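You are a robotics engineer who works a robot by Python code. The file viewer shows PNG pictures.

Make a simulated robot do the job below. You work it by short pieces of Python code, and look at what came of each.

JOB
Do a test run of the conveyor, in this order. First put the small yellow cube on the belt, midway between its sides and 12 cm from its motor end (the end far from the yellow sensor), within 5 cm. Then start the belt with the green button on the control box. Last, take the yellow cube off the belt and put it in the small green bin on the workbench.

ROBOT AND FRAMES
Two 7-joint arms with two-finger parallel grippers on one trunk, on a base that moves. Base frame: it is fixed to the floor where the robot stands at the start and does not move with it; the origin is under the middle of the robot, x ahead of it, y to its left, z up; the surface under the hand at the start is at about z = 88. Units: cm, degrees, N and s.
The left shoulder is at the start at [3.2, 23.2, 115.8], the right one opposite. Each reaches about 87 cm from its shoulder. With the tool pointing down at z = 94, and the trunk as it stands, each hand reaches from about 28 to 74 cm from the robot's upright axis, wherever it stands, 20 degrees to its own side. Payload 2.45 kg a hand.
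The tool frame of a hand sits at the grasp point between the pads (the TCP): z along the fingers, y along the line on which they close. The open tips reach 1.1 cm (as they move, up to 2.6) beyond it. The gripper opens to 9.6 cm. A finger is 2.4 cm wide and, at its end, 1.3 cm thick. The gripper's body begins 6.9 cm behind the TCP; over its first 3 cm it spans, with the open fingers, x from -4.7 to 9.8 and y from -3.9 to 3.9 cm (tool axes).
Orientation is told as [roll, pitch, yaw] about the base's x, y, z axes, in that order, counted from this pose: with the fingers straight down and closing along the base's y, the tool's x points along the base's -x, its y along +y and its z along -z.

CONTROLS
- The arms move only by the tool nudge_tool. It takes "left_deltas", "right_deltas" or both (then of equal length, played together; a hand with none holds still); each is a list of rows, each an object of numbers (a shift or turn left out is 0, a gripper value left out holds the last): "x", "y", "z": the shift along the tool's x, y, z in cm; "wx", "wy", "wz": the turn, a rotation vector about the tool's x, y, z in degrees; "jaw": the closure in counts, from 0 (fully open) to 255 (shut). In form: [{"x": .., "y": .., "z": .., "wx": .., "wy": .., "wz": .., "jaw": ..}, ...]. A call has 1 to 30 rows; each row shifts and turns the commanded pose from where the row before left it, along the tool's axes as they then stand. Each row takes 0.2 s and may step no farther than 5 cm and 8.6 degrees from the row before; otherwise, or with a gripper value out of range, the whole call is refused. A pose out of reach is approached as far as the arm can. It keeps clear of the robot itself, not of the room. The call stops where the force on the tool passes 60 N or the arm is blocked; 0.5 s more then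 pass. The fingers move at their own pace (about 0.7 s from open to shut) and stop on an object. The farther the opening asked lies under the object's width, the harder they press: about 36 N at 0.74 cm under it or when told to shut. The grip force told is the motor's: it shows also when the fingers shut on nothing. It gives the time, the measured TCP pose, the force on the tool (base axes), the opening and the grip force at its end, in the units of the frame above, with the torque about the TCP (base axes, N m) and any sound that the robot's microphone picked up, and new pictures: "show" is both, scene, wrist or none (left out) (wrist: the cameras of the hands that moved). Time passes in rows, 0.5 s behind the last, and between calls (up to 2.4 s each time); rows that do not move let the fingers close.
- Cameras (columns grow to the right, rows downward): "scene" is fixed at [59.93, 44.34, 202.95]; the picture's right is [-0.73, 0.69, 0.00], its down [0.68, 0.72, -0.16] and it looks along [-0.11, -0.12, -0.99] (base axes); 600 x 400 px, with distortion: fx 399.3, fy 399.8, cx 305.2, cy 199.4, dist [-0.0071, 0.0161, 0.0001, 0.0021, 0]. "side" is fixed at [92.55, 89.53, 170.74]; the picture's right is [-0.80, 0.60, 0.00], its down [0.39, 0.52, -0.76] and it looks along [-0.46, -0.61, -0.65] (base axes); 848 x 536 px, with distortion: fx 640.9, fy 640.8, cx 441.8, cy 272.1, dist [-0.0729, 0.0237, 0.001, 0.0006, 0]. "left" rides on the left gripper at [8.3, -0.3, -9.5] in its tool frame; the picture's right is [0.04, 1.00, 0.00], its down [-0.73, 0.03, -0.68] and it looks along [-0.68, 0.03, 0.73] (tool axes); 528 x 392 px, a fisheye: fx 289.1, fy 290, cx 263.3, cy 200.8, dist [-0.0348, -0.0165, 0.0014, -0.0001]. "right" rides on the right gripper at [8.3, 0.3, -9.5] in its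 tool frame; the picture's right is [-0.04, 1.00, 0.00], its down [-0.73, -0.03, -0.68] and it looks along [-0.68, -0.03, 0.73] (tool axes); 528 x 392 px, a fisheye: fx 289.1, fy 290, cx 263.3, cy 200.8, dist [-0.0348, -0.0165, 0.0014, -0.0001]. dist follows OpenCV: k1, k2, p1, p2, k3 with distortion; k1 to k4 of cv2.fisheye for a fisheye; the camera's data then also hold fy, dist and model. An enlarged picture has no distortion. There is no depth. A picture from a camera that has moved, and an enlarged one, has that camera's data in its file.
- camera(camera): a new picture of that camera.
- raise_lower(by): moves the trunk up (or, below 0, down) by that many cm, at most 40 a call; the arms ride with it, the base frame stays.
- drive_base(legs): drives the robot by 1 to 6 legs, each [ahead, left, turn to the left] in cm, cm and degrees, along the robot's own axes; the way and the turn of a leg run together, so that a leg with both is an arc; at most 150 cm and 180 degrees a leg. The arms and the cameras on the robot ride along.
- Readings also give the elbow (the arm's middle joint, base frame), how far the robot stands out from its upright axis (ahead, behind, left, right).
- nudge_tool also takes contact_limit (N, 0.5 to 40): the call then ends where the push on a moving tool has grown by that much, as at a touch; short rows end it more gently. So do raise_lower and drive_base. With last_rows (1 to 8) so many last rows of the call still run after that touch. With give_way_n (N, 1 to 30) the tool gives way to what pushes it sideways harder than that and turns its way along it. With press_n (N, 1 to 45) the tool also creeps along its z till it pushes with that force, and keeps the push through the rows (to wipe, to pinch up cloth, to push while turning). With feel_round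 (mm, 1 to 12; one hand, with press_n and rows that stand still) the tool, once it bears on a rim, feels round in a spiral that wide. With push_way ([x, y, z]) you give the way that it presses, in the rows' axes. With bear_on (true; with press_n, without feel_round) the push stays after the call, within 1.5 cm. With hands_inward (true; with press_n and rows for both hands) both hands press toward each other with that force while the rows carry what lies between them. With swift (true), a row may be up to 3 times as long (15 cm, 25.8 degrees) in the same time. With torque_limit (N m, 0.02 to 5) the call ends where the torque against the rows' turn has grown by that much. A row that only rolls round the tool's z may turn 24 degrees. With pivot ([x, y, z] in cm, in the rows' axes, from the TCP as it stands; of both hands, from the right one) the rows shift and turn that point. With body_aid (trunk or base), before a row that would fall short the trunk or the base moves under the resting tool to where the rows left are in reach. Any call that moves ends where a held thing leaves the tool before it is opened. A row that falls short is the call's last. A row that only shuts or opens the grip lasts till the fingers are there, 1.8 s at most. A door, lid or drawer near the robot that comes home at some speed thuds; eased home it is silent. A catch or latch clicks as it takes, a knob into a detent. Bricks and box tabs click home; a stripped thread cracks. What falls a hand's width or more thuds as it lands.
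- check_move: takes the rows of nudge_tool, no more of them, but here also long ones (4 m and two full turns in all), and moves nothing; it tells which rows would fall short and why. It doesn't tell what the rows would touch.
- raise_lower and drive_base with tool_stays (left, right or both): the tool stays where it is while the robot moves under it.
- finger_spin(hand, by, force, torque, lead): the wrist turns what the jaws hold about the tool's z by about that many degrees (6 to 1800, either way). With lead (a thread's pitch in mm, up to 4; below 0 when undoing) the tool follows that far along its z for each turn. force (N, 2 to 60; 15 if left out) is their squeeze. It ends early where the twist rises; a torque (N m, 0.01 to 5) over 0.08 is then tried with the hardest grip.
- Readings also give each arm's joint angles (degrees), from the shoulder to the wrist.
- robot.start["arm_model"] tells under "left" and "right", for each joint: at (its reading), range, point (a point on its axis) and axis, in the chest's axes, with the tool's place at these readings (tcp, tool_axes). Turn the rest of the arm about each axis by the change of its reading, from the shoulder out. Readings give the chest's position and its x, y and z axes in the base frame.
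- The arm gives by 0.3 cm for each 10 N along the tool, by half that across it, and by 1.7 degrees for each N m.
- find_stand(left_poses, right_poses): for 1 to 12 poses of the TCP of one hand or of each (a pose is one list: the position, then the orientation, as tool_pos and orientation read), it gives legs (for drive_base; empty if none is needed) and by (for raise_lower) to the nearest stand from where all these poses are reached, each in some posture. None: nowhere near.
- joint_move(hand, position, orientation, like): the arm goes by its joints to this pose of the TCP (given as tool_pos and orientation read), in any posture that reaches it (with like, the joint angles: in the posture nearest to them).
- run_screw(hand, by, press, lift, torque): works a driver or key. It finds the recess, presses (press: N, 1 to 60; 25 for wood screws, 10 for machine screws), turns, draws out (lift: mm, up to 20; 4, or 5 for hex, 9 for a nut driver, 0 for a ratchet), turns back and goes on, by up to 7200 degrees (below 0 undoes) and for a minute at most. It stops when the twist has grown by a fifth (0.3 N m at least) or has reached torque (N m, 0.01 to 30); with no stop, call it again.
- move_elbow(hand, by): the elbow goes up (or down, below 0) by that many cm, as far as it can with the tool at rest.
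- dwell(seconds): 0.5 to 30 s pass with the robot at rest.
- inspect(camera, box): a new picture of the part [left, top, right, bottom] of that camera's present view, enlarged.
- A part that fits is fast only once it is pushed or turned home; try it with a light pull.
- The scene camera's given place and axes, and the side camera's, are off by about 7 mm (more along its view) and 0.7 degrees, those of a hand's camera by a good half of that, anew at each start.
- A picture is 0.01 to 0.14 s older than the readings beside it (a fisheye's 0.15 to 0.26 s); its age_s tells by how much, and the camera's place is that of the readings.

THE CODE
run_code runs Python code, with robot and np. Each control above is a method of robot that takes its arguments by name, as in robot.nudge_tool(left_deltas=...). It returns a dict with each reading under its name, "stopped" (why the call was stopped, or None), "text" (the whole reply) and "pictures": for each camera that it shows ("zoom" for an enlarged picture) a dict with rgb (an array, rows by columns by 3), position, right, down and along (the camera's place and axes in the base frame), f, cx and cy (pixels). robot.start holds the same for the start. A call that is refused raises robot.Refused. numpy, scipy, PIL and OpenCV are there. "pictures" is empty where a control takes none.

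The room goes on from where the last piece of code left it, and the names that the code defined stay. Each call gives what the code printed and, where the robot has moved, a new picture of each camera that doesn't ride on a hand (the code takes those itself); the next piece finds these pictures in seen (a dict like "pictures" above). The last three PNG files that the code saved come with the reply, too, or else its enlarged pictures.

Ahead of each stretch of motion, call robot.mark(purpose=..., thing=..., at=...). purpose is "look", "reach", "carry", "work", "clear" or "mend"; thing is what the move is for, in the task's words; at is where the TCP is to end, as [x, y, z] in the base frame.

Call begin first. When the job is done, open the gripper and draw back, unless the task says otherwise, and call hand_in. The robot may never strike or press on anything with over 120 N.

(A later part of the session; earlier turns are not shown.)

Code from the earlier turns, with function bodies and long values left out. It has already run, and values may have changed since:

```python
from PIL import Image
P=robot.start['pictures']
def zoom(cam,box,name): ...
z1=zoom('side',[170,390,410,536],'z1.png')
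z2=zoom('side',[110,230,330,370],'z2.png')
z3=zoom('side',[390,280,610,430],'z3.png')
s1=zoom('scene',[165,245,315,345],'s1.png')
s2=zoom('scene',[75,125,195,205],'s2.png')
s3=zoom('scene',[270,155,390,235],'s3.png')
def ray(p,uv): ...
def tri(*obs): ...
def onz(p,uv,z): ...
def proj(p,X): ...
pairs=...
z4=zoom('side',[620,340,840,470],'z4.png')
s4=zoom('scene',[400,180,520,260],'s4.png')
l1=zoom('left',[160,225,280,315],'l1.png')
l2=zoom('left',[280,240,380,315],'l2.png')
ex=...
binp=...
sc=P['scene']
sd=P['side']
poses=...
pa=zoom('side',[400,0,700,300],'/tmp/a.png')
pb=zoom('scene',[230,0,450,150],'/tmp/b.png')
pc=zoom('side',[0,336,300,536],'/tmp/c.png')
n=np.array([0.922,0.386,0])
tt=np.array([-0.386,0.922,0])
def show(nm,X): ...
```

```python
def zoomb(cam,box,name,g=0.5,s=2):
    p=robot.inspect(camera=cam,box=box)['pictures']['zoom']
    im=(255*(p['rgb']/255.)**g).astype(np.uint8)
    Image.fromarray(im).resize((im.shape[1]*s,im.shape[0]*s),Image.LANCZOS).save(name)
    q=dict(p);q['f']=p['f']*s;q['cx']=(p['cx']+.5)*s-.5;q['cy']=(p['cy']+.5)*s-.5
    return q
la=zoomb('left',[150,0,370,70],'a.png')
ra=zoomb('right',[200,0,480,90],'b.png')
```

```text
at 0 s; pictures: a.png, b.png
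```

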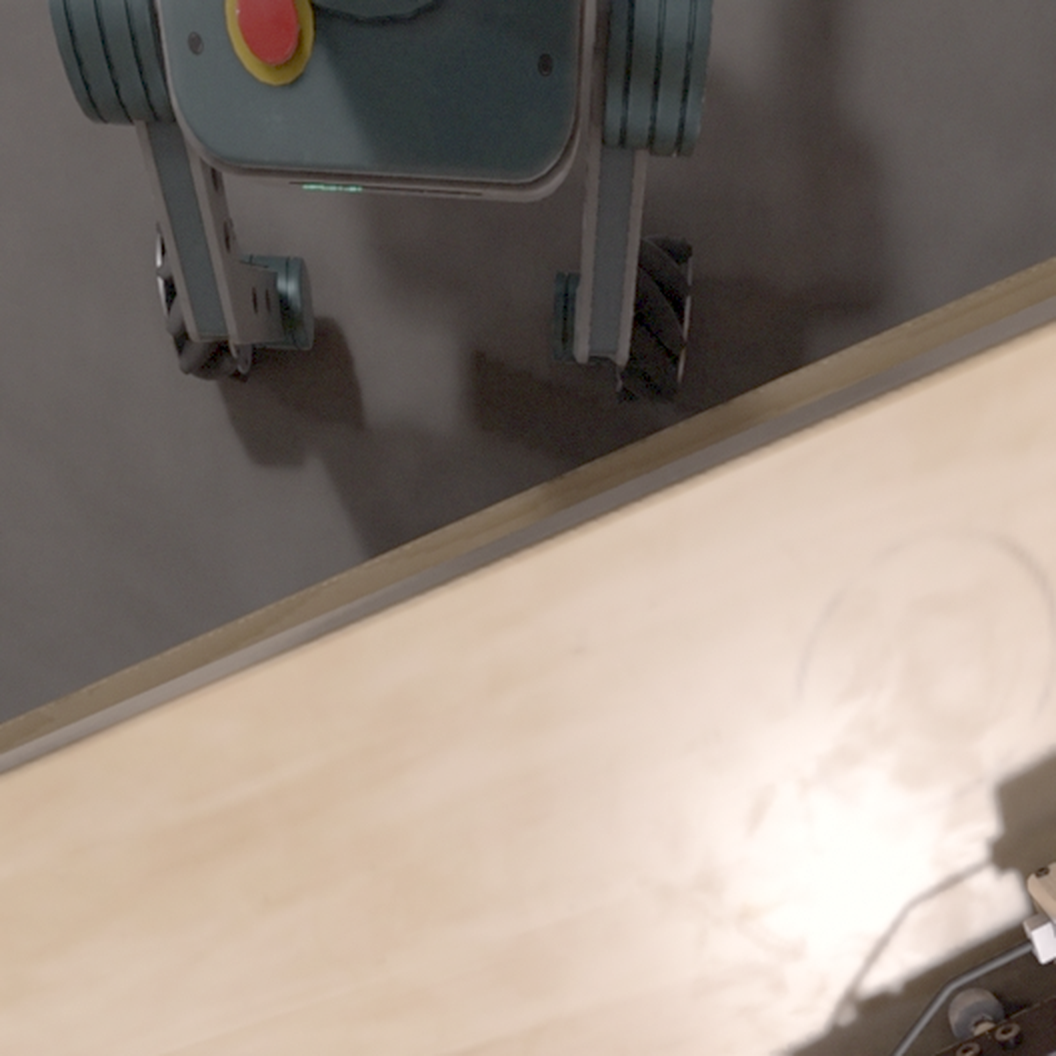

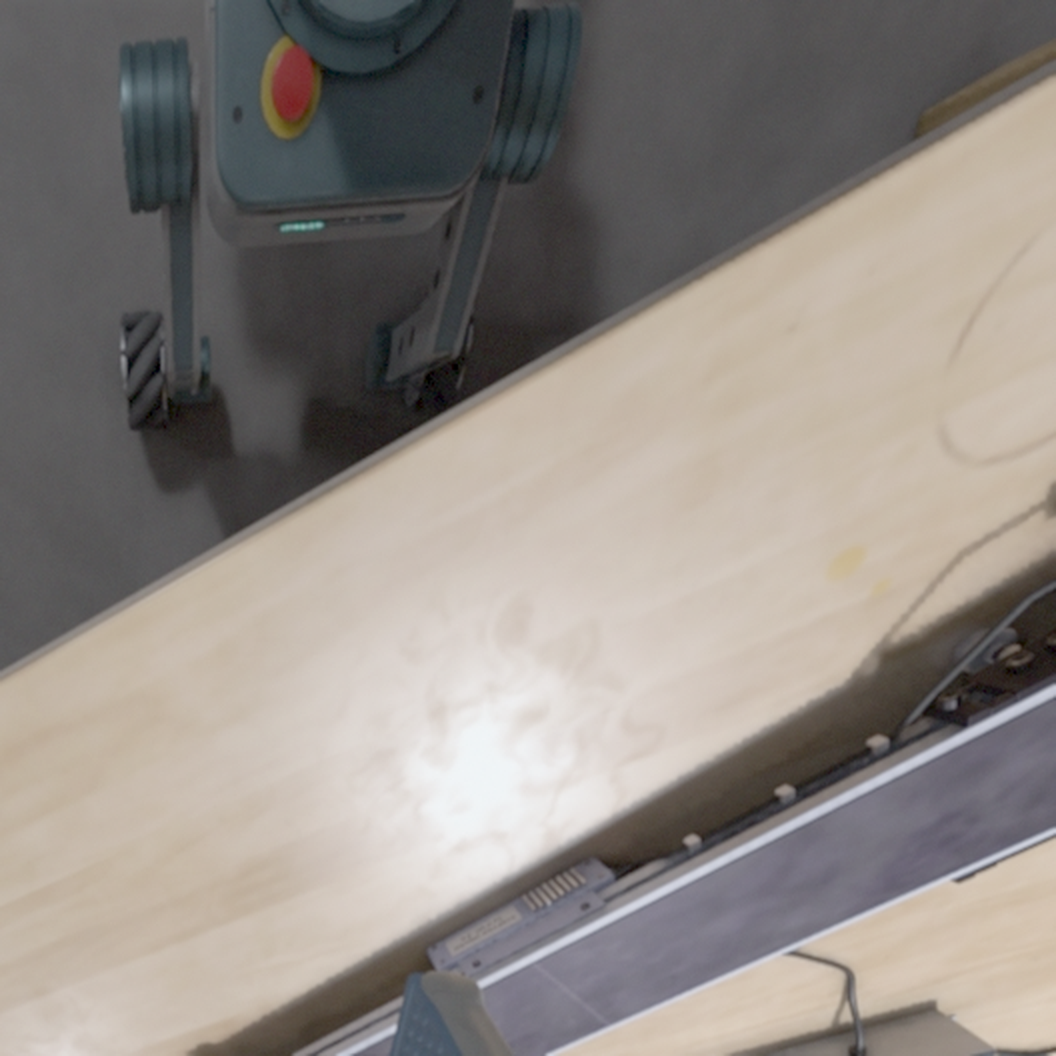

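```python
for nm,a,b in [('bolt R',(196,43),(237,114)),('bolt L',(545,64),(478,94)),('estop',(268,25),(293,82)),('led',(332,188),(301,227)),
 ('knee R',(210,341),(182,369)),('knee L',(602,353),(445,352)),('wheel L front',(650,402),(435,408)),('wheel R front',(205,379),(148,429)),('hip L front',(650,153),(512,180))]:
    X,e=tri((la,a),(ra,b));show(nm+str(e),X)
for z in (20,25,30): show('shelf near edge',onz(la,(650,435),z))
show('table edge',onz(la,(650,493),87.5))
show('leg',onz(ra,(920,112),0))
show('spot',tri((ra,(846,562)),(z3,(238,88)))[0])
show('spot2',tri((l2,(18,194)),(z1,(207,79)))[0])
```

```text
bolt R[0.18, 0.18] [ 10.84 -10.2   37.65] n 6.1 t -13.6
bolt L[0.15, 0.15] [10.85  9.7  38.14] n 13.7 t 4.8
estop[0.04, 0.04] [10.09 -5.76 39.35] n 7.1 t -9.2
led[0.21, 0.21] [16.06 -3.68 33.12] n 13.4 t -9.6
knee R[0.12, 0.12] [ 23.89 -15.12  23.52] n 16.2 t -23.2
knee L[0.38, 0.38] [23.59 14.6  23.77] n 27.4 t 4.4
wheel L front[0.32, 0.32] [27.09 20.02  4.88] n 32.7 t 8.0
wheel R front[0.59, 0.59] [ 27.33 -20.02   6.25] n 17.5 t -29.0
hip L front[0.23, 0.23] [13.44 16.69 29.43] n 18.8 t 10.2
shelf near edge [28.18 18.91 20.  ] n 33.3 t 6.6
shelf near edge [27.86 18.51 25.  ] n 32.8 t 6.3
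shelf near edge [27.53 18.11 30.  ] n 32.4 t 6.1
table edge [25.25 13.61 87.5 ] n 28.5 t 2.8
leg [ 4.95 73.03  0.  ] n 32.8 t 65.4
spot [38.52 20.05 87.14] n 43.3 t 3.6
spot2 [82.36 17.83 86.93] n 82.8 t -15.4
at 0 s; pictures: none, as the robot has not moved
```

```python
from scipy.spatial.transform import Rotation as Rot, Slerp
R0=np.diag([-1.,1,-1])
def Rm(o): return Rot.from_euler('xyz',o,degrees=True).as_matrix()@R0
def rows_from(poses,jaws=None):
    rows=[]
    for i in range(1,len(poses)):
        (p0,Ra),(p1,Rb)=poses[i-1],poses[i]
        d=Ra.T@(np.array(p1)-np.array(p0)); w=Rot.from_matrix(Ra.T@Rb).as_rotvec(degrees=True)
        r=dict(zip(['x','y','z','wx','wy','wz'],[round(float(a),4) for a in (*d,*w)]))
        if jaws is not None and jaws[i-1] is not None: r['jaw']=int(jaws[i-1])
        rows.append(r)
    return rows
st=robot.start
def virt(base,wps):
    bx,by,h=base;Rz=Rot.from_euler('z',-h,degrees=True).as_matrix()
    poses=[(np.array(st['left_tool_pos']),Rm(st['left_orientation']))]+[(Rz@(np.array(w[:3])-[bx,by,0]),Rz@Rm(w[3:])) for w in wps]
    return robot.check_move(left_deltas=rows_from(poses))
def plan(lean,yb=20,ybin=80,yc=35):
    return [[70.2,-.3,103,0,0,yc],[70.2,-.3,95.5,0,0,yc],[70.2,-.3,100,0,0,yc],[49.5,28.5,100,0,0,yc],[49.5,28.5,95.5,0,0,yc],[49.5,28.5,103,0,0,yc],
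    [87.5,28.6,102,0,-lean,yb],[87.5,28.6,95,0,-lean,yb],[87.5,28.6,102,0,-lean,yb],[75,-6.5,102,0,0,yc],[75,-6.5,95.5,0,0,yc],[75,-6.5,103,0,0,yc],[55,35,103,0,0,55],[23.6,61.5,101,0,0,ybin],[23.6,61.5,90,0,0,ybin]]
for base,lean in [((3,-2,-25),25),((3.5,-2,-30),20),((4.5,-1.5,-40),20),((4.5,-1.5,-40),15),((5.5,0,-45),12)]:
    r=virt(base,plan(lean));print(base,lean,r['text'],'\n')
zoom('side',[320,325,410,375],'a.png');zoom('side',[150,275,210,320],'b.png')
```

```text
(3, -2, -25) 25 left hand would fall short: row 14, 15 (row 14: joint 2, 6 at its end (1 is at the shoulder); short by 5.8 cm and 4.0 degrees; another posture of the arm reaches the last pose; with body_aid the robot looks for a place from which the rows are in reach) 

(3.5, -2, -30) 20 left hand would fall short: row 14, 15 (row 14: joint 2, 6 at its end (1 is at the shoulder); short by 14.0 cm and 9.0 degrees; another posture of the arm reaches the last pose; with body_aid the robot looks for a place from which the rows are in reach) 

(4.5, -1.5, -40) 20 left hand would fall short: row 14, 15 (row 14: joint 2, 6 at its end (1 is at the shoulder); short by 26.5 cm and 16.0 degrees; another posture of the arm reaches the last pose; with body_aid the robot looks for a place from which the rows are in reach) 

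(4.5, -1.5, -40) 15 left hand would fall short: row 14, 15 (row 14: joint 2, 6 at its end (1 is at the shoulder); short by 26.5 cm and 16.0 degrees; another posture of the arm reaches the last pose; with body_aid the robot looks for a place from which the rows are in reach) 

(5.5, 0, -45) 12 left hand would fall short: row 14, 15 (row 14: joint 2, 6 at its end (1 is at the shoulder); short by 32.5 cm and 19.0 degrees; another posture of the arm reaches the last pose; with body_aid the robot looks for a place from which the rows are in reach) 

a.png (540, 848, 3) {'position': array([ 92.55,  89.53, 170.74]), 'right': array([-0.7995,  0.6007,  0.    ]), 'down': array([ 0.3913,  0.5208, -0.7587]), 'along': array([-0.4558, -0.6066, -0.6514]), 'f': 6004.0, 'cx': 1146.2, 'cy': -462.5, 'age_s': 0.015}
b.png (540, 848, 3) {'position': array([ 92.55,  89.53, 170.74]), 'right': array([-0.7995,  0.6007,  0.    ]), 'down': array([ 0.3913,  0.5208, -0.7587]), 'along': array([-0.4558, -0.6066, -0.6514]), 'f': 7575.2, 'cx': 3559.8, 'cy': -33.3, 'age_s': 0.015}
at 0 s; pictures: scene, side, a.png, b.png
```

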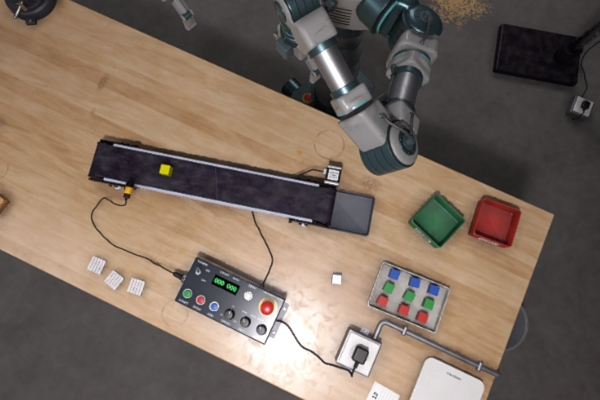

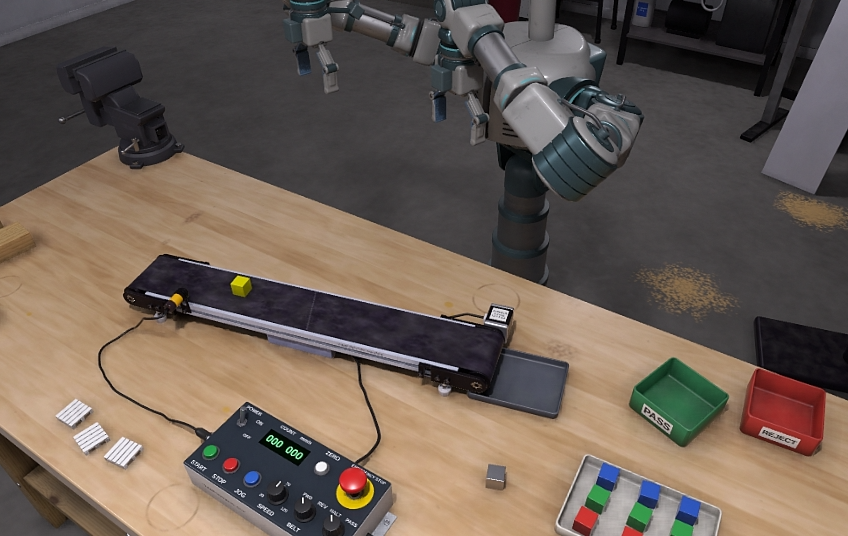

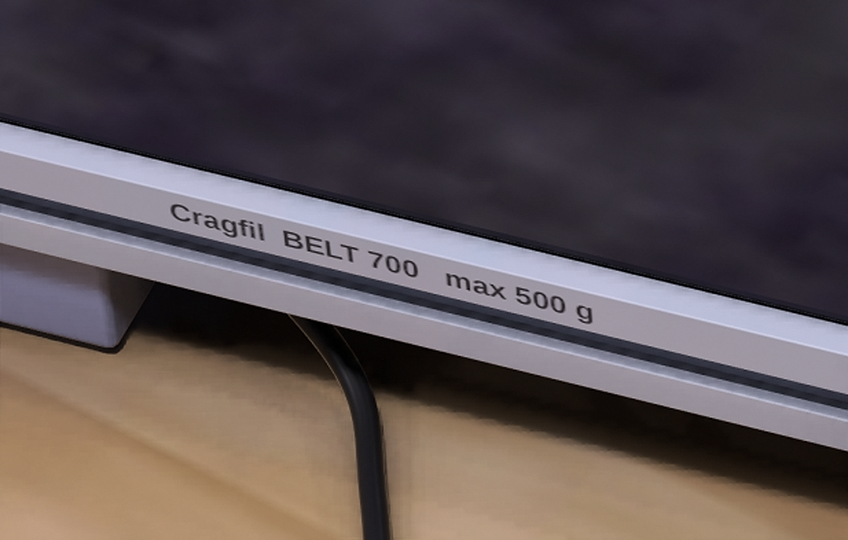

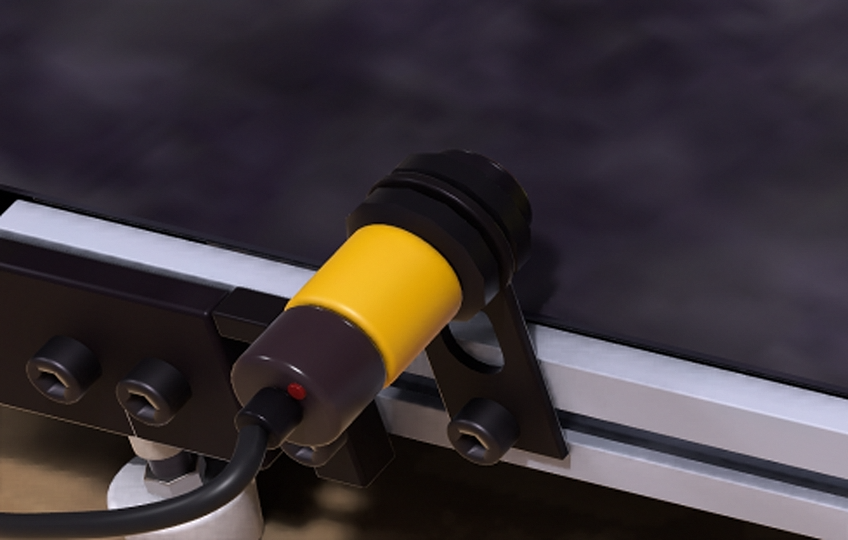

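```python
import time
t0=time.time()
for th,nn in [(15,1.5),(20,1.8),(25,2.2),(30,3),(35,3.7)]:
  for t in (-4,2,8,14):
    b=nn*n+t*tt
    out=[]
    for lean in (20,28):
        r=virt((b[0],b[1],-th),plan(lean,yb=5));out.append(r['text'][:150].replace('left hand would fall short: ',''))
    print(th,t,b[:2].round(1),out)
print(time.time()-t0)
```

```text
15 -4 [ 2.9 -3.1] ['row 7, 8, 9, 10, 11, 12 (row 7: joint 7 at its end (1 is at the shoulder); short by 3.6 cm and 3.0 degrees; another postur', 'row 7, 10, 11, 12 (row 7: joint 7 at its end (1 is at the shoulder); short by 0.4 cm and 0.0 degrees; another posture of t']
15 2 [0.6 2.4] ['row 7, 8, 9, 10, 11, 12, 13 (row 7: the arm is stretched; short by 5.8 cm and 5.0 degrees; another posture of the arm reac', 'row 7, 8, 9, 10, 11, 12, 13 (row 7: the arm is stretched; short by 2.4 cm and 3.0 degrees; another posture of the arm reac']
15 8 [-1.7  8. ] ['row 1, 2, 3, 7, 8, 9, 10, 11, 12, 13 (row 1: the arm is stretched; short by 4.0 cm and 5.0 degrees; another posture of the', 'row 1, 2, 3, 7, 8, 9, 10, 11, 12, 13 (row 1: the arm is stretched; short by 4.0 cm and 5.0 degrees; another posture of the']
15 14 [-4.  13.5] ['row 1, 2, 3, 4, 7, 8, 9, 10, 11, 12, 13 (row 1: the arm is stretched; short by 9.1 cm and 9.0 degrees; another posture of ', 'row 1, 2, 3, 4, 7, 8, 9, 10, 11, 12, 13 (row 1: the arm is stretched; short by 9.1 cm and 9.0 degrees; another posture of ']
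20 -4 [ 3.2 -3. ] ['row 7, 8, 9, 15 (row 7: joint 7 at its end (1 is at the shoulder); short by 1.3 cm and 1.0 degrees; another posture of the', 'row 15 (row 15: joint 2, 6 at its end (1 is at the shoulder); short by 5.1 cm and 0.0 degrees; another posture of the arm ']
20 2 [0.9 2.5] ['row 7, 8, 9, 10, 11, 12, 15 (row 7: joint 7 at its end (1 is at the shoulder); short by 3.0 cm and 3.0 degrees; another po', 'row 10, 11, 12, 15 (row 10: the arm is stretched; short by 16.3 cm and 18.0 degrees; another posture of the arm reaches th']
20 8 [-1.4  8.1] ['row 1, 2, 3, 7, 8, 9, 10, 11, 12, 13 (row 1: the arm is stretched; short by 1.4 cm and 2.0 degrees; another posture of the', 'row 1, 2, 3, 7, 8, 9, 10, 11, 12, 13 (row 1: the arm is stretched; short by 1.4 cm and 2.0 degrees; another posture of the']
20 14 [-3.7 13.6] ['row 1, 2, 3, 4, 7, 8, 9, 10, 11, 12, 13 (row 1: the arm is stretched; short by 6.7 cm and 8.0 degrees; another posture of ', 'row 1, 2, 3, 4, 7, 8, 9, 10, 11, 12, 13 (row 1: the arm is stretched; short by 6.7 cm and 8.0 degrees; another posture of ']
25 -4 [ 3.6 -2.8] ['row 14, 15 (row 14: joint 2, 6 at its end (1 is at the shoulder); short by 6.5 cm and 4.0 degrees; another posture of the ', 'row 14, 15 (row 14: joint 2, 6 at its end (1 is at the shoulder); short by 6.5 cm and 4.0 degrees; another posture of the ']
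25 2 [1.3 2.7] ['row 7, 8, 9, 10, 11, 12, 14, 15 (row 7: joint 7 at its end (1 is at the shoulder); short by 0.4 cm and 0.0 degrees; anothe', 'row 10, 11, 12, 14, 15 (row 10: the arm is stretched; short by 4.8 cm and 5.0 degrees; another posture of the arm reaches ']
25 8 [-1.1  8.2] ['row 7, 8, 9, 10, 11, 12, 13, 14, 15 (row 7: the arm is stretched; short by 3.1 cm and 3.0 degrees; another posture of the ', 'row 10, 11, 12, 13, 14, 15 (row 10: the arm is stretched; short by 24.4 cm and 27.0 degrees; another posture of the arm re']
25 14 [-3.4 13.8] ['row 1, 2, 3, 7, 8, 9, 10, 11, 12, 13, 15 (row 1: the arm is stretched; short by 4.2 cm and 5.0 degrees; another posture of', 'row 1, 2, 3, 7, 8, 9, 10, 11, 12, 13, 15 (row 1: the arm is stretched; short by 4.2 cm and 5.0 degrees; another posture of']
30 -4 [ 4.3 -2.5] ['row 14, 15 (row 14: joint 2, 6 at its end (1 is at the shoulder); short by 14.9 cm and 9.0 degrees; another posture of the', 'row 14, 15 (row 14: joint 2, 6 at its end (1 is at the shoulder); short by 14.9 cm and 9.0 degrees; another posture of the']
30 2 [2. 3.] ['row 14, 15 (row 14: joint 2, 6 at its end (1 is at the shoulder); short by 12.4 cm and 8.0 degrees; another posture of the', 'row 14, 15 (row 14: joint 2, 6 at its end (1 is at the shoulder); short by 12.4 cm and 8.0 degrees; another posture of the']
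30 8 [-0.3  8.5] ['row 9, 10, 11, 12, 14, 15 (row 9: the arm is stretched; short by 1.3 cm and 0.0 degrees; another posture of the arm reache', 'row 10, 11, 12, 14, 15 (row 10: the arm is stretched; short by 10.5 cm and 11.0 degrees; another posture of the arm reache']
30 14 [-2.6 14.1] ['row 1, 2, 3, 7, 8, 9, 10, 11, 12, 13, 14, 15 (row 1: the arm is stretched; short by 1.3 cm and 2.0 degrees; another postur', 'row 1, 2, 3, 10, 11, 12, 13, 14, 15 (row 1: the arm is stretched; short by 1.3 cm and 2.0 degrees; another posture of the ']
35 -4 [ 5.  -2.3] ['row 14, 15 (row 14: joint 2, 6 at its end (1 is at the shoulder); short by 21.8 cm and 13.0 degrees; another posture of th', 'row 14, 15 (row 14: joint 2, 6 at its end (1 is at the shoulder); short by 21.8 cm and 13.0 degrees; another posture of th']
35 2 [2.6 3.3] ['row 14, 15 (row 14: joint 2, 6 at its end (1 is at the shoulder); short by 18.6 cm and 11.0 degrees; another posture of th', 'row 14, 15 (row 14: joint 2, 6 at its end (1 is at the shoulder); short by 18.6 cm and 11.0 degrees; another posture of th']
35 8 [0.3 8.8] ['row 10, 11, 12, 14, 15 (row 10: the arm is stretched; short by 3.5 cm and 3.0 degrees; another posture of the arm reaches ', 'row 10, 11, 12, 14, 15 (row 10: the arm is stretched; short by 2.9 cm and 3.0 degrees; another posture of the arm reaches ']
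35 14 [-2.  14.3] ['row 7, 9, 10, 11, 12, 13, 14, 15 (row 7: the arm is stretched; short by 0.3 cm and 0.0 degrees; another posture of the arm', 'row 10, 11, 12, 13, 14, 15 (row 10: the arm is stretched; short by 17.4 cm and 19.0 degrees; another posture of the arm re']
112.66246438026428
at 0 s; pictures: scene, side
```

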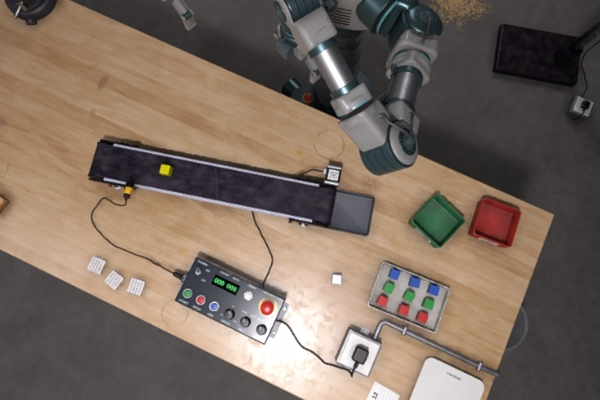

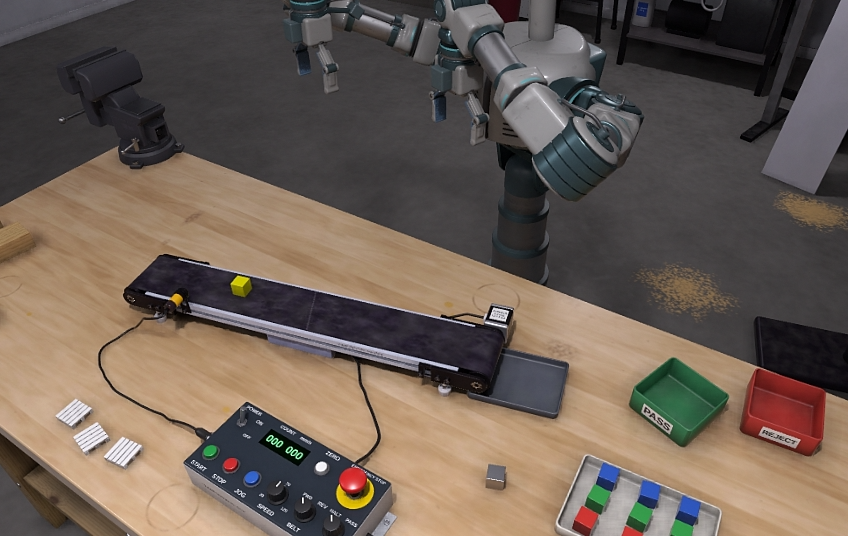

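```python
def plan2(l1,lb,l2,yb=20,ybin=90,yc=35):
    return [[70.2,-.3,103,0,-l1,yc],[70.2,-.3,95.5,0,-l1,yc],[49.5,28.5,100,0,-l1,yc],[49.5,28.5,95.5,0,-l1,yc],[49.5,28.5,102,0,-l1,yc],
    [86.5,28.6,101,0,-lb,yb],[87.5,28.6,95,0,-lb,yb],[86.5,28.6,102,0,-lb,yb],[75,-6.5,102,0,-l2,yc],[75,-6.5,95.5,0,-l2,yc],[75,-6.5,102,0,-l2,yc],[55,38,103,0,-l2,60],[23.6,61.5,98,0,-l2,ybin],[23.6,61.5,90,0,-l2,ybin]]
for base,a in [((3.6,-2.8,-25),(0,20,20)),((3.6,-2.8,-25),(0,20,10)),((3.6,-2.8,-25),(0,20,20,20,45)),((3.8,-2,-28),(0,20,20,20,45)),((3.8,-2,-28),(0,20,20,20,120))]:
    r=virt(base,plan2(*a));print(base,a,r['text'][:170],'\n')
```

```text
(3.6, -2.8, -25) (0, 20, 20) left hand would fall short: row 13, 14 (row 13: joint 2, 6 at its end (1 is at the shoulder); short by 10.8 cm and 8.0 degrees; another posture of the arm reaches the las 

(3.6, -2.8, -25) (0, 20, 10) left hand would fall short: row 13, 14 (row 13: joint 2, 6 at its end (1 is at the shoulder); short by 8.8 cm and 7.0 degrees; another posture of the arm reaches the last 

(3.6, -2.8, -25) (0, 20, 20, 20, 45) left hand would fall short: row 13, 14 (row 13: joint 2, 6 at its end (1 is at the shoulder); short by 14.3 cm and 6.0 degrees; another posture of the arm reaches the las 

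(3.8, -2, -28) (0, 20, 20, 20, 45) left hand would fall short: row 13, 14 (row 13: joint 2, 6 at its end (1 is at the shoulder); short by 17.7 cm and 7.0 degrees; another posture of the arm reaches the las 

(3.8, -2, -28) (0, 20, 20, 20, 120) left hand would fall short: row 13, 14 (row 13: joint 2, 6 at its end (1 is at the shoulder); short by 11.6 cm and 17.0 degrees; another posture of the arm reaches the la
at 0 s; pictures: scene, side
```

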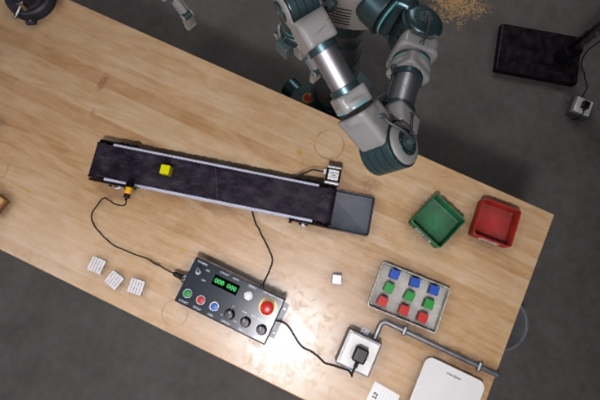

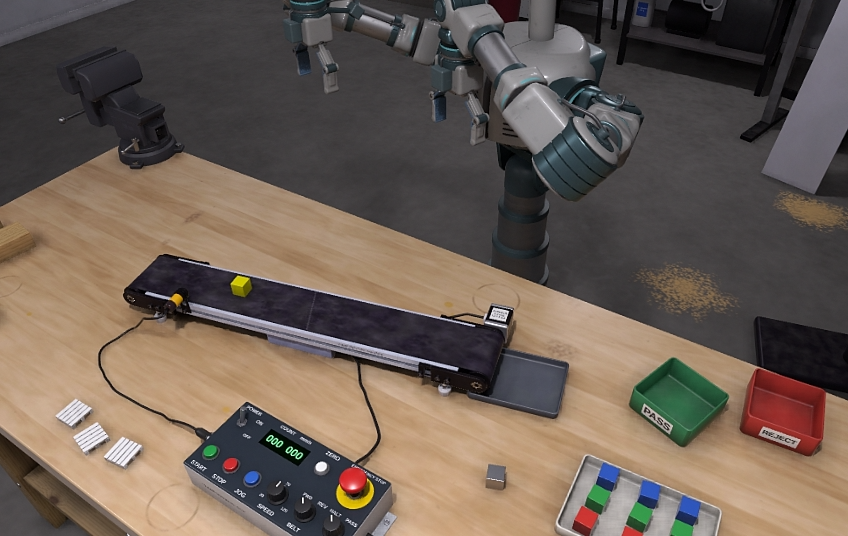

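```python
r=virt((3.7,-2.2,-40),plan(15)[:12]);print(r['text'])
if 'fall short' not in r['text']:
    robot.mark(purpose='reach',thing='small yellow cube',at=[33.1,-13.2,118.6])
    r=robot.drive_base(legs=[[4.3,-0.8,-40]]);print(r['text']);last=r
```

```text
every row is in reach
time_s: 2.5
left_tool_pos: [33.06, -13.27, 118.67]
left_orientation: [0.0, 0.1, -40.3]
left_wrist_force: [0.0, -0.9, -0.4]
left_ft_torque: [0.0, 0.0, -0.04]
left_finger_gap: 9.59
left_grip_force: 0.1
left_joint angles: [111.4, 32.8, -62.5, 122.2, -55.1, 111.0, -80.1]
left_elbow: [53.37, 7.55, 126.44]
right_tool_pos: [25.04, -42.07, 121.62]
right_orientation: [0.2, 0.1, -40.5]
right_wrist_force: [0.4, -0.9, -0.2]
right_ft_torque: [0.0, -0.03, -0.01]
right_finger_gap: 9.61
right_grip_force: 0.1
right_joint angles: [116.2, 37.9, -73.9, 99.5, -64.9, 115.2, -109.9]
right_elbow: [-0.87, -53.44, 127.79]
trunk travel left (down, up): [-32.6, 24.1]
robot x, y, heading: [3.66, -1.92, -40.4]
stands out: [47.0, 30.5, 47.0, 49.5]
chest position: [5.03, -3.28, 115.76]
chest axes: [[0.7598, -0.6474, -0.0601], [0.6486, 0.7612, 0.0001], [0.0457, -0.0391, 0.9982]]
at 2 s; pictures: scene, side
```

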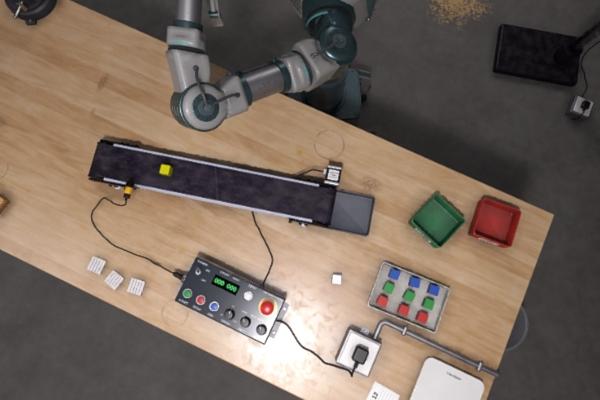

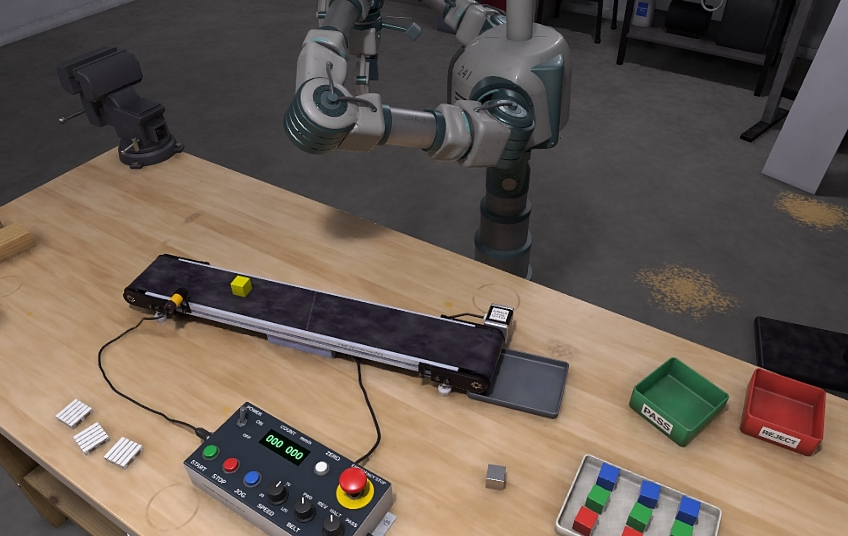

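```python
from scipy.interpolate import BSpline
def cur(): return np.array(last['left_tool_pos'],float),Rm(last['left_orientation'])
def path(ctrl,o_end,vmax=4.0,wmax=7.0,rot_span=(0,1),start=None,nmin=2):
    """smooth B-spline from the present pose through control points; eased in time"""
    p0,Ra=start or cur()
    C=np.array([p0]+[np.array(c,float) for c in ctrl]);k=min(2,len(C)-1)
    kn=np.r_[[0]*k,np.linspace(0,1,len(C)-k+1),[1]*k]
    Q=BSpline(kn,C,k)(np.linspace(0,1,600));s=np.r_[0,np.cumsum(np.linalg.norm(np.diff(Q,axis=0),axis=1))];L=max(s[-1],1e-6)
    sl=Slerp([0,1],Rot.from_matrix([Ra,Rm(o_end)]))
    for N in range(nmin,61):
        i=np.arange(N)+.5;v=np.minimum(1,np.minimum(i,N-i)/min(2.5,N/2));u=np.r_[0,np.cumsum(v)]/v.sum()
        ps=np.stack([np.interp(u*L,s,Q[:,j]) for j in range(3)],1)
        Rs=sl(np.clip((u-rot_span[0])/(rot_span[1]-rot_span[0]),0,1))
        if np.linalg.norm(np.diff(ps,axis=0),axis=1).max()<=vmax and np.degrees((Rs[:-1].inv()*Rs[1:]).magnitude()).max()<=wmax: break
    return list(zip(ps,Rs.as_matrix()))
def brief(r):
    print({k:r[k] for k in ['stopped','time_s','left_tool_pos','left_orientation','left_wrist_force','left_finger_gap','left_grip_force','left_joint angles','left_elbow']})
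    for l in r['text'].split('\n'):
        if not any(l.startswith(a) for a in ['time_s','left_','right_','trunk','robot x','stands','chest']): print('  >',l)
def go(rows,check=True,**kw):
    global last
    if check:
        c=robot.check_move(left_deltas=rows)['text']
        if 'fall short' in c: print(c);raise RuntimeError('short')
    last=robot.nudge_tool(left_deltas=rows,**kw);brief(last);return last
ps=path([[66,-1.5,110],[70.2,-.3,102.5]],[0,0,35],rot_span=(0,.92))
print(len(ps))
robot.mark(purpose='reach',thing='small yellow cube',at=[70.2,-.3,96.0])
r=go(rows_from(ps,[100]*(len(ps)-1)),show='wrist')
w1=robot.camera(camera='left')['pictures']['left']
Image.fromarray(w1['rgb']).resize((1056,784),Image.LANCZOS).save('a.png')
uv=proj(w1,[70.2,-.3,94.5]);print(uv)
w1z=zoom('left',[int(uv[0]-60),int(uv[1]-60),int(uv[0]+60),int(uv[1]+60)],'b.png')
sz=zoom('side',[180,210,320,320],'c.png')
```

```text
16
{'stopped': None, 'time_s': 6.5, 'left_tool_pos': [70.2, -0.29, 102.36], 'left_orientation': [-0.1, 0.0, 34.9], 'left_wrist_force': [-0.6, -0.9, 0.5], 'left_finger_gap': 5.77, 'left_grip_force': 0.0, 'left_joint angles': [106.5, 67.6, -95.0, 90.4, -85.0, 97.0, -81.8], 'left_elbow': [52.92, 26.63, 119.53]}
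  > left joints allow a turn about the tool's z of: [90.0, -250.0]
[261.8 114.1]
b.png (528, 528, 3) {'position': array([ 63.53,  -5.24, 111.86]), 'right': array([-6.052e-01,  7.961e-01, -3.000e-04]), 'down': array([0.5846, 0.4446, 0.6786]), 'along': array([ 0.5404,  0.4105, -0.7345]), 'f': 1099.7, 'cx': 274.2, 'cy': 629.7, 'age_s': 0.203}
c.png (540, 848, 3) {'position': array([ 92.55,  89.53, 170.74]), 'right': array([-0.7995,  0.6007,  0.    ]), 'down': array([ 0.3913,  0.5208, -0.7587]), 'along': array([-0.4558, -0.6066, -0.6514]), 'f': 3103.1, 'cx': 1362.2, 'cy': 305.3, 'age_s': 0.032}
at 6 s; pictures: scene, side, a.png, b.png, c.png
```

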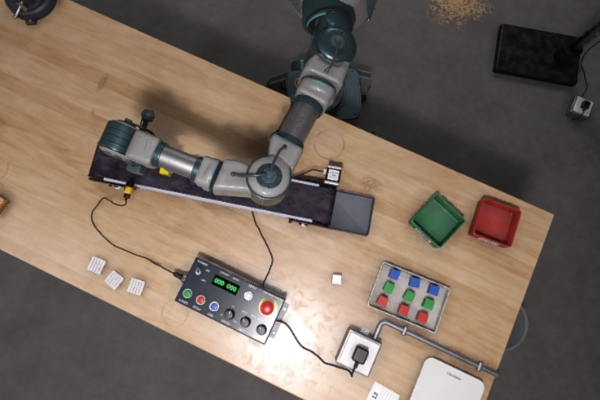

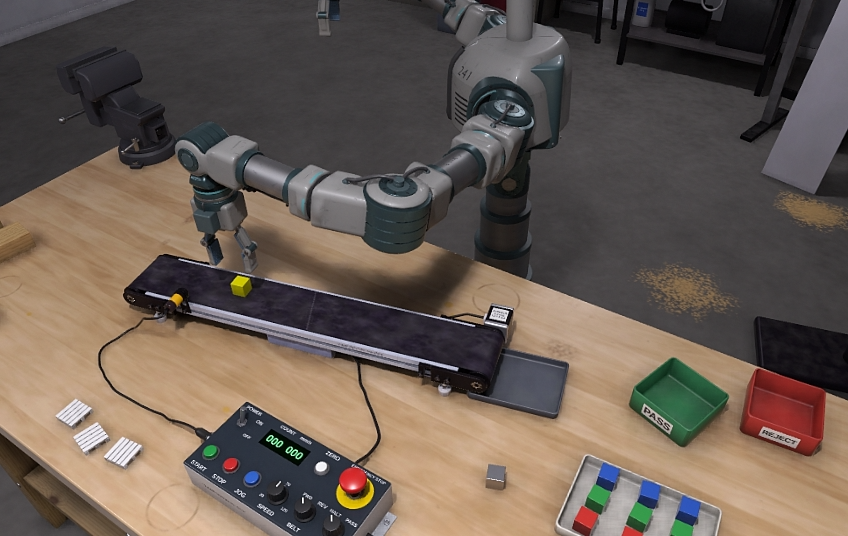

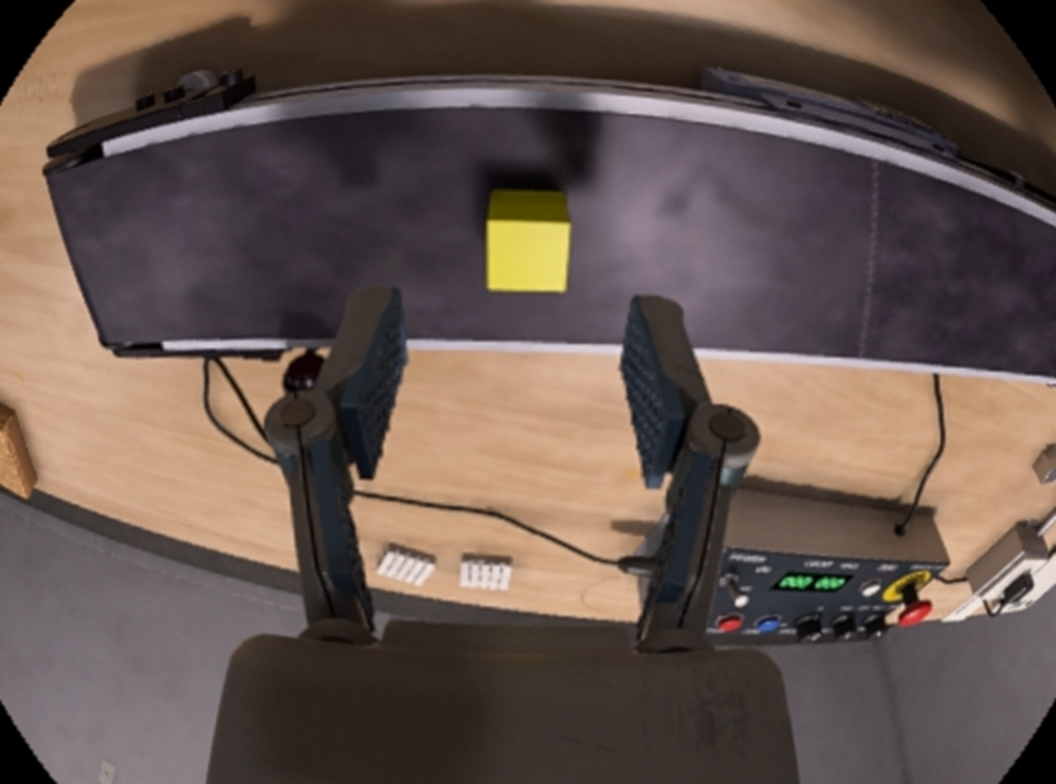

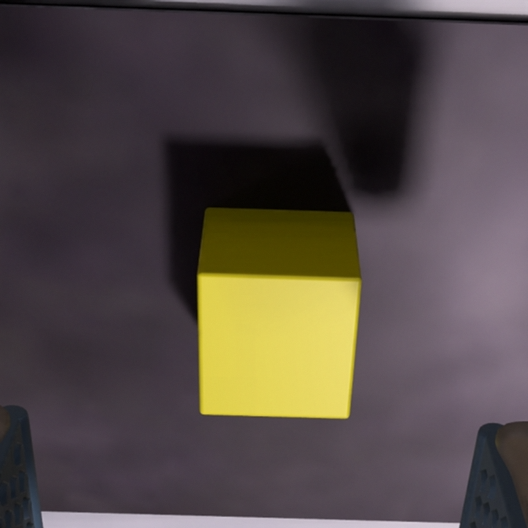

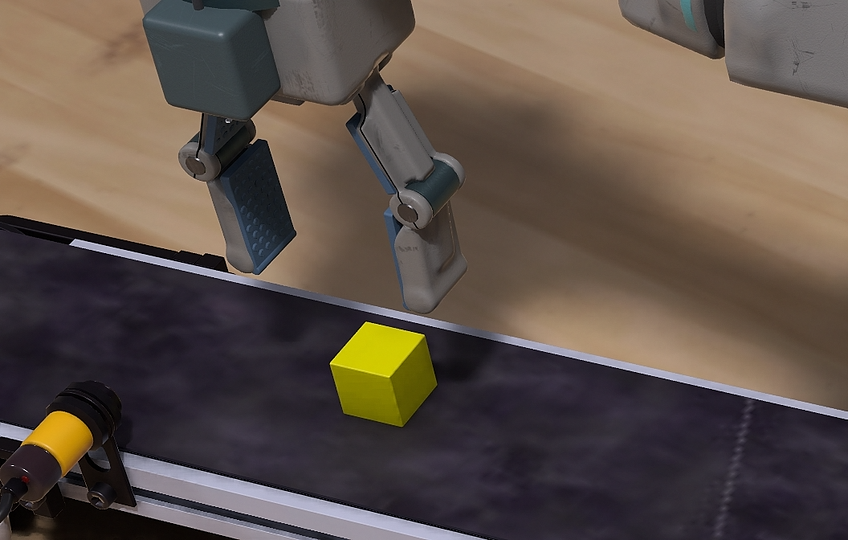

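```python
wc={'cube a':(197,274),'cube b':(362,278),'cube c':(350,419),'cube d':(200,415)}
for k in wc: print(k,'w+side',tri((w1z,wc[k]),pairs[k][0]),'w+l',tri((w1z,wc[k]),ex[k]),'all',tri((w1z,wc[k]),ex[k],pairs[k][0]))
for z in (95.2,95.5,95.8):
    C=np.array([onz(w1z,wc[k],z) for k in wc]);print(z,C.mean(0),np.linalg.norm(C-np.roll(C,1,0),axis=1),np.degrees(np.arctan2(*(C[3]+C[2]-C[0]-C[1])[1::-1])))
# finger tip corners (finger on the -y side) seen by both
print('tip far',tri((sz,(258,274)),(w1,(408/2,357/2))),'tip near',tri((sz,(296,232)),(w1,(399/2,289/2))))
p,R=cur()
for x in (-1.1,1.1): print('expected',(p+R@[x,-2.89,2.2]).round(2))
print('rail ends',tri((w1,(104/2,143/2)),pairs['rail far sens'][0]),tri((w1,(165/2,348/2)),pairs['rail near sens'][0]))
print('red',tri((w1,(730/2,624/2)),pairs['red'][0]))
print('seam',tri((w1,(875/2,161/2)),(z2,(795,236))),tri((w1,(863/2,356/2)),(z2,(759,383))))
```

```text
cube a w+side (array([70.08, -1.64, 95.76]), [0.1, 0.1]) w+l (array([70.17, -1.82, 95.43]), [0.23, 0.23]) all (array([70.02, -1.81, 95.57]), [0.26, 0.23, 0.08])
cube b w+side (array([68.62,  0.37, 95.82]), [0.05, 0.05]) w+l (array([68.65,  0.26, 95.49]), [0.22, 0.22]) all (array([68.55,  0.24, 95.62]), [0.23, 0.22, 0.05])
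cube c w+side (array([70.63,  1.83, 95.84]), [0.07, 0.07]) w+l (array([70.63,  1.68, 95.57]), [0.27, 0.27]) all (array([70.55,  1.66, 95.65]), [0.28, 0.26, 0.03])
cube d w+side (array([72.08, -0.21, 95.81]), [0.1, 0.1]) w+l (array([72.19, -0.35, 95.45]), [0.25, 0.25]) all (array([72.01, -0.36, 95.61]), [0.28, 0.25, 0.06])
95.2 [70.6925  0.2625 95.2   ] [2.58652276 2.62840256 2.60048072 2.63068432] 35.7431301772404
95.5 [70.5625  0.1625 95.5   ] [2.53071136 2.57256681 2.54466108 2.57489806] 35.53767779197442
95.8 [7.04325e+01 6.25000e-02 9.58000e+01] [2.48654379 2.52841848 2.50049995 2.53071136] 35.6979452887013
tip far (array([73.2 , -1.92, 99.49]), [0.07, 0.07]) tip near (array([71.27, -3.22, 99.65]), [0.13, 0.13])
expected [ 72.76  -2.03 100.17]
expected [ 70.95  -3.29 100.17]
rail ends (array([ 76.45, -16.71,  92.93]), [0.07, 0.07]) (array([ 84.99, -10.51,  93.04]), [0.06, 0.06])
red (array([86.41, 32.57, 93.47]), [0.01, 0.01])
seam (array([59.61,  8.09, 93.32]), [0.03, 0.03]) (array([65.52, 15.8 , 93.3 ]), [0.11, 0.11])
at 6 s; pictures: none, as the robot has not moved
```

```python
m1=onz(z3,(334,161),93.0);m2=onz(z3,(271,325),93.0);print(m1,m2,(m1+m2)/2)
print('belt end',onz(z3,(437,215),91.5),onz(z3,(390,355),91.5))
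ps=path([[70.1,0.0,96.65]],[0,0,35.4],vmax=2.2)
rows=rows_from(ps)+[{'jaw':205}]
r=go(rows)
w2=robot.camera(camera='left')['pictures']['left']
Image.fromarray(w2['rgb']).resize((1056,784),Image.LANCZOS).save('a.png')
sz=zoom('side',[180,210,320,320],'c.png')
```

```text
[41.91 31.63 93.  ] [50.57 37.83 93.  ] [46.24 34.73 93.  ]
belt end [39.3  36.22 91.5 ] [46.59 41.39 91.5 ]
{'stopped': None, 'time_s': 8.8, 'left_tool_pos': [69.96, 0.05, 96.75], 'left_orientation': [0.2, 0.3, 35.3], 'left_wrist_force': [0.1, 0.1, -0.8], 'left_finger_gap': 2.46, 'left_grip_force': 20.9, 'left_joint angles': [100.6, 68.9, -96.3, 92.1, -87.2, 90.4, -81.0], 'left_elbow': [53.18, 27.08, 117.36]}
  > left joints allow a turn about the tool's z of: [90.0, -250.0]
c.png (540, 848, 3) {'position': array([ 92.55,  89.53, 170.74]), 'right': array([-0.7995,  0.6007,  0.    ]), 'down': array([ 0.3913,  0.5208, -0.7587]), 'along': array([-0.4558, -0.6066, -0.6514]), 'f': 3103.1, 'cx': 1362.2, 'cy': 305.3, 'age_s': 0.028}
at 9 s; pictures: scene, side, a.png, c.png
```

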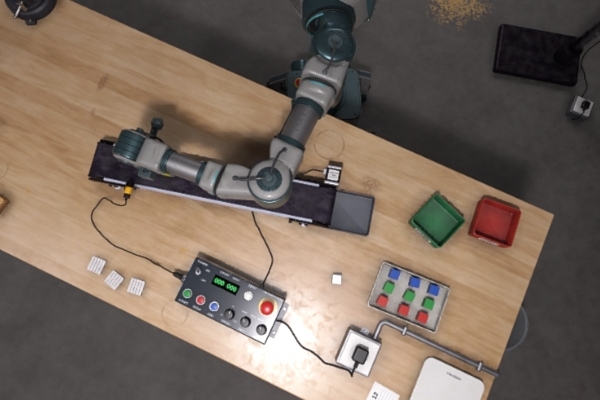

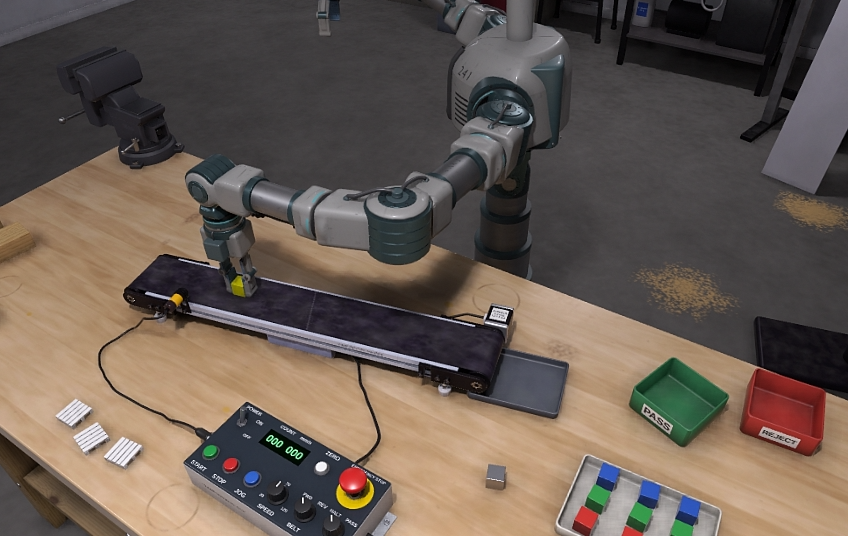

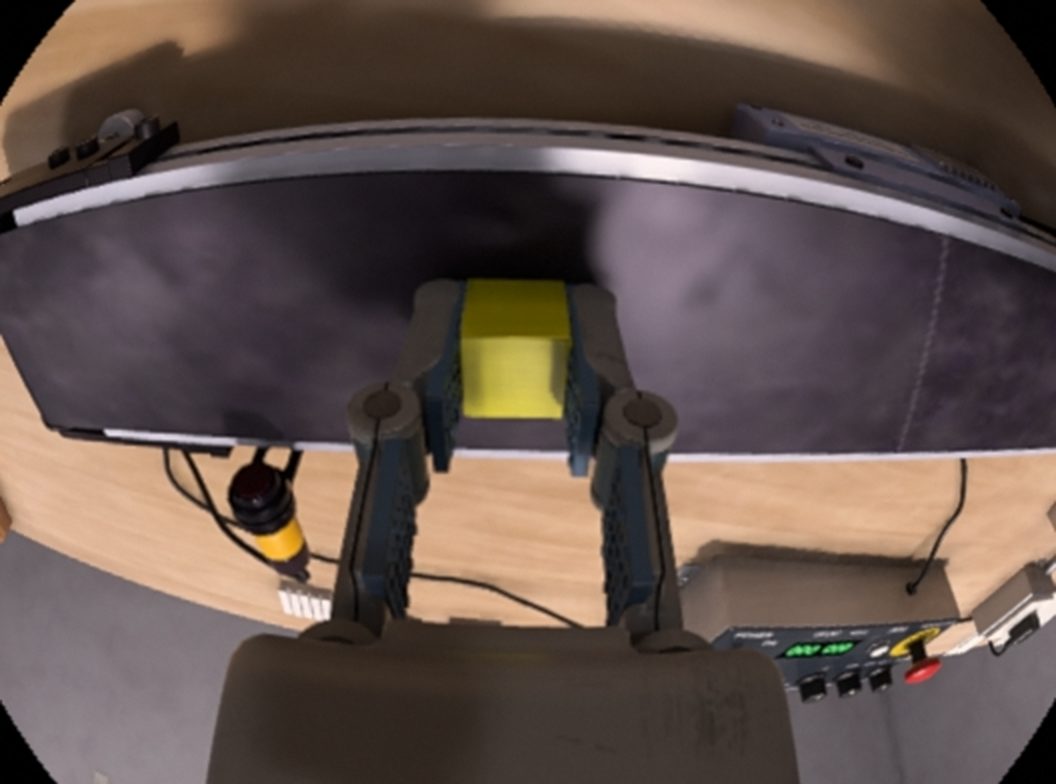

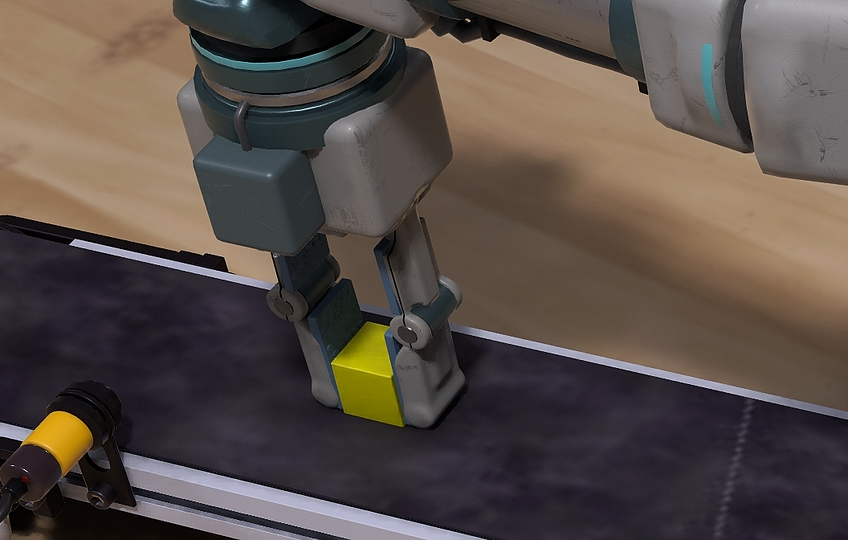

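```python
T=np.array([49.7,28.95,96.75])
robot.mark(purpose='carry',thing='small yellow cube',at=T.tolist())
ps=path([[69.96,0.05,102],[T[0],T[1],102.5],T+[0,0,0.7]],[0,0,35.2],vmax=3.8)
print(np.array([p for p,_ in ps]).round(1))
r=go(rows_from(ps))
if r['stopped'] is None and r['left_finger_gap']>2.2:
    ps=path([T+[0,0,-0.2]],[0,0,35.2],vmax=0.3)
    r=go(rows_from(ps),contact_limit=3)
w3=robot.camera(camera='left')['pictures']['left']
Image.fromarray(w3['rgb']).resize((1056,784),Image.LANCZOS).save('a.png')
sz=zoom('side',[360,280,520,400],'c.png')
```

```text
[[7.000e+01 0.000e+00 9.680e+01]
 [6.990e+01 1.000e-01 9.750e+01]
 [6.920e+01 1.200e+00 9.930e+01]
 [6.730e+01 3.900e+00 1.008e+02]
 [6.520e+01 6.900e+00 1.016e+02]
 [6.310e+01 9.900e+00 1.020e+02]
 [6.100e+01 1.290e+01 1.022e+02]
 [5.880e+01 1.590e+01 1.023e+02]
 [5.670e+01 1.900e+01 1.022e+02]
 [5.460e+01 2.200e+01 1.019e+02]
 [5.250e+01 2.500e+01 1.013e+02]
 [5.050e+01 2.780e+01 9.990e+01]
 [4.980e+01 2.890e+01 9.820e+01]
 [4.970e+01 2.900e+01 9.740e+01]]
{'stopped': None, 'time_s': 12.6, 'left_tool_pos': [49.77, 28.87, 97.43], 'left_orientation': [-0.2, -0.4, 35.4], 'left_wrist_force': [-0.2, 0.0, 0.1], 'left_finger_gap': 2.46, 'left_grip_force': 21.3, 'left_joint angles': [95.1, 131.0, -85.3, 132.9, -87.2, 94.9, -102.3], 'left_elbow': [23.86, 47.92, 115.53]}
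  > left joints allow a turn about the tool's z of: [70.0, -270.0]
{'stopped': "stopped in row 6 (left hand): the force on the tool changed by as much as was asked; the commanded pose now lies on the row's line, as far along as the tool got", 'time_s': 14.5, 'left_tool_pos': [49.8, 28.94, 96.84], 'left_orientation': [-0.1, 0.2, 35.3], 'left_wrist_force': [0.1, 0.3, -0.9], 'left_finger_gap': 2.46, 'left_grip_force': 21.6, 'left_joint angles': [94.8, 131.0, -86.6, 132.3, -87.6, 93.8, -102.8], 'left_elbow': [23.86, 47.92, 115.53]}
  > left joints allow a turn about the tool's z of: [70.0, -270.0]
  > stopped in row 6 (left hand): the force on the tool changed by as much as was asked; the commanded pose now lies on the row's line, as far along as the tool got
c.png (540, 848, 3) {'position': array([ 92.55,  89.53, 170.74]), 'right': array([-0.7995,  0.6007,  0.    ]), 'down': array([ 0.3913,  0.5208, -0.7587]), 'along': array([-0.4558, -0.6066, -0.6514]), 'f': 2871.9, 'cx': 432.2, 'cy': -35.6, 'age_s': 0.021}
at 14 s; pictures: scene, side, a.png, c.png
```

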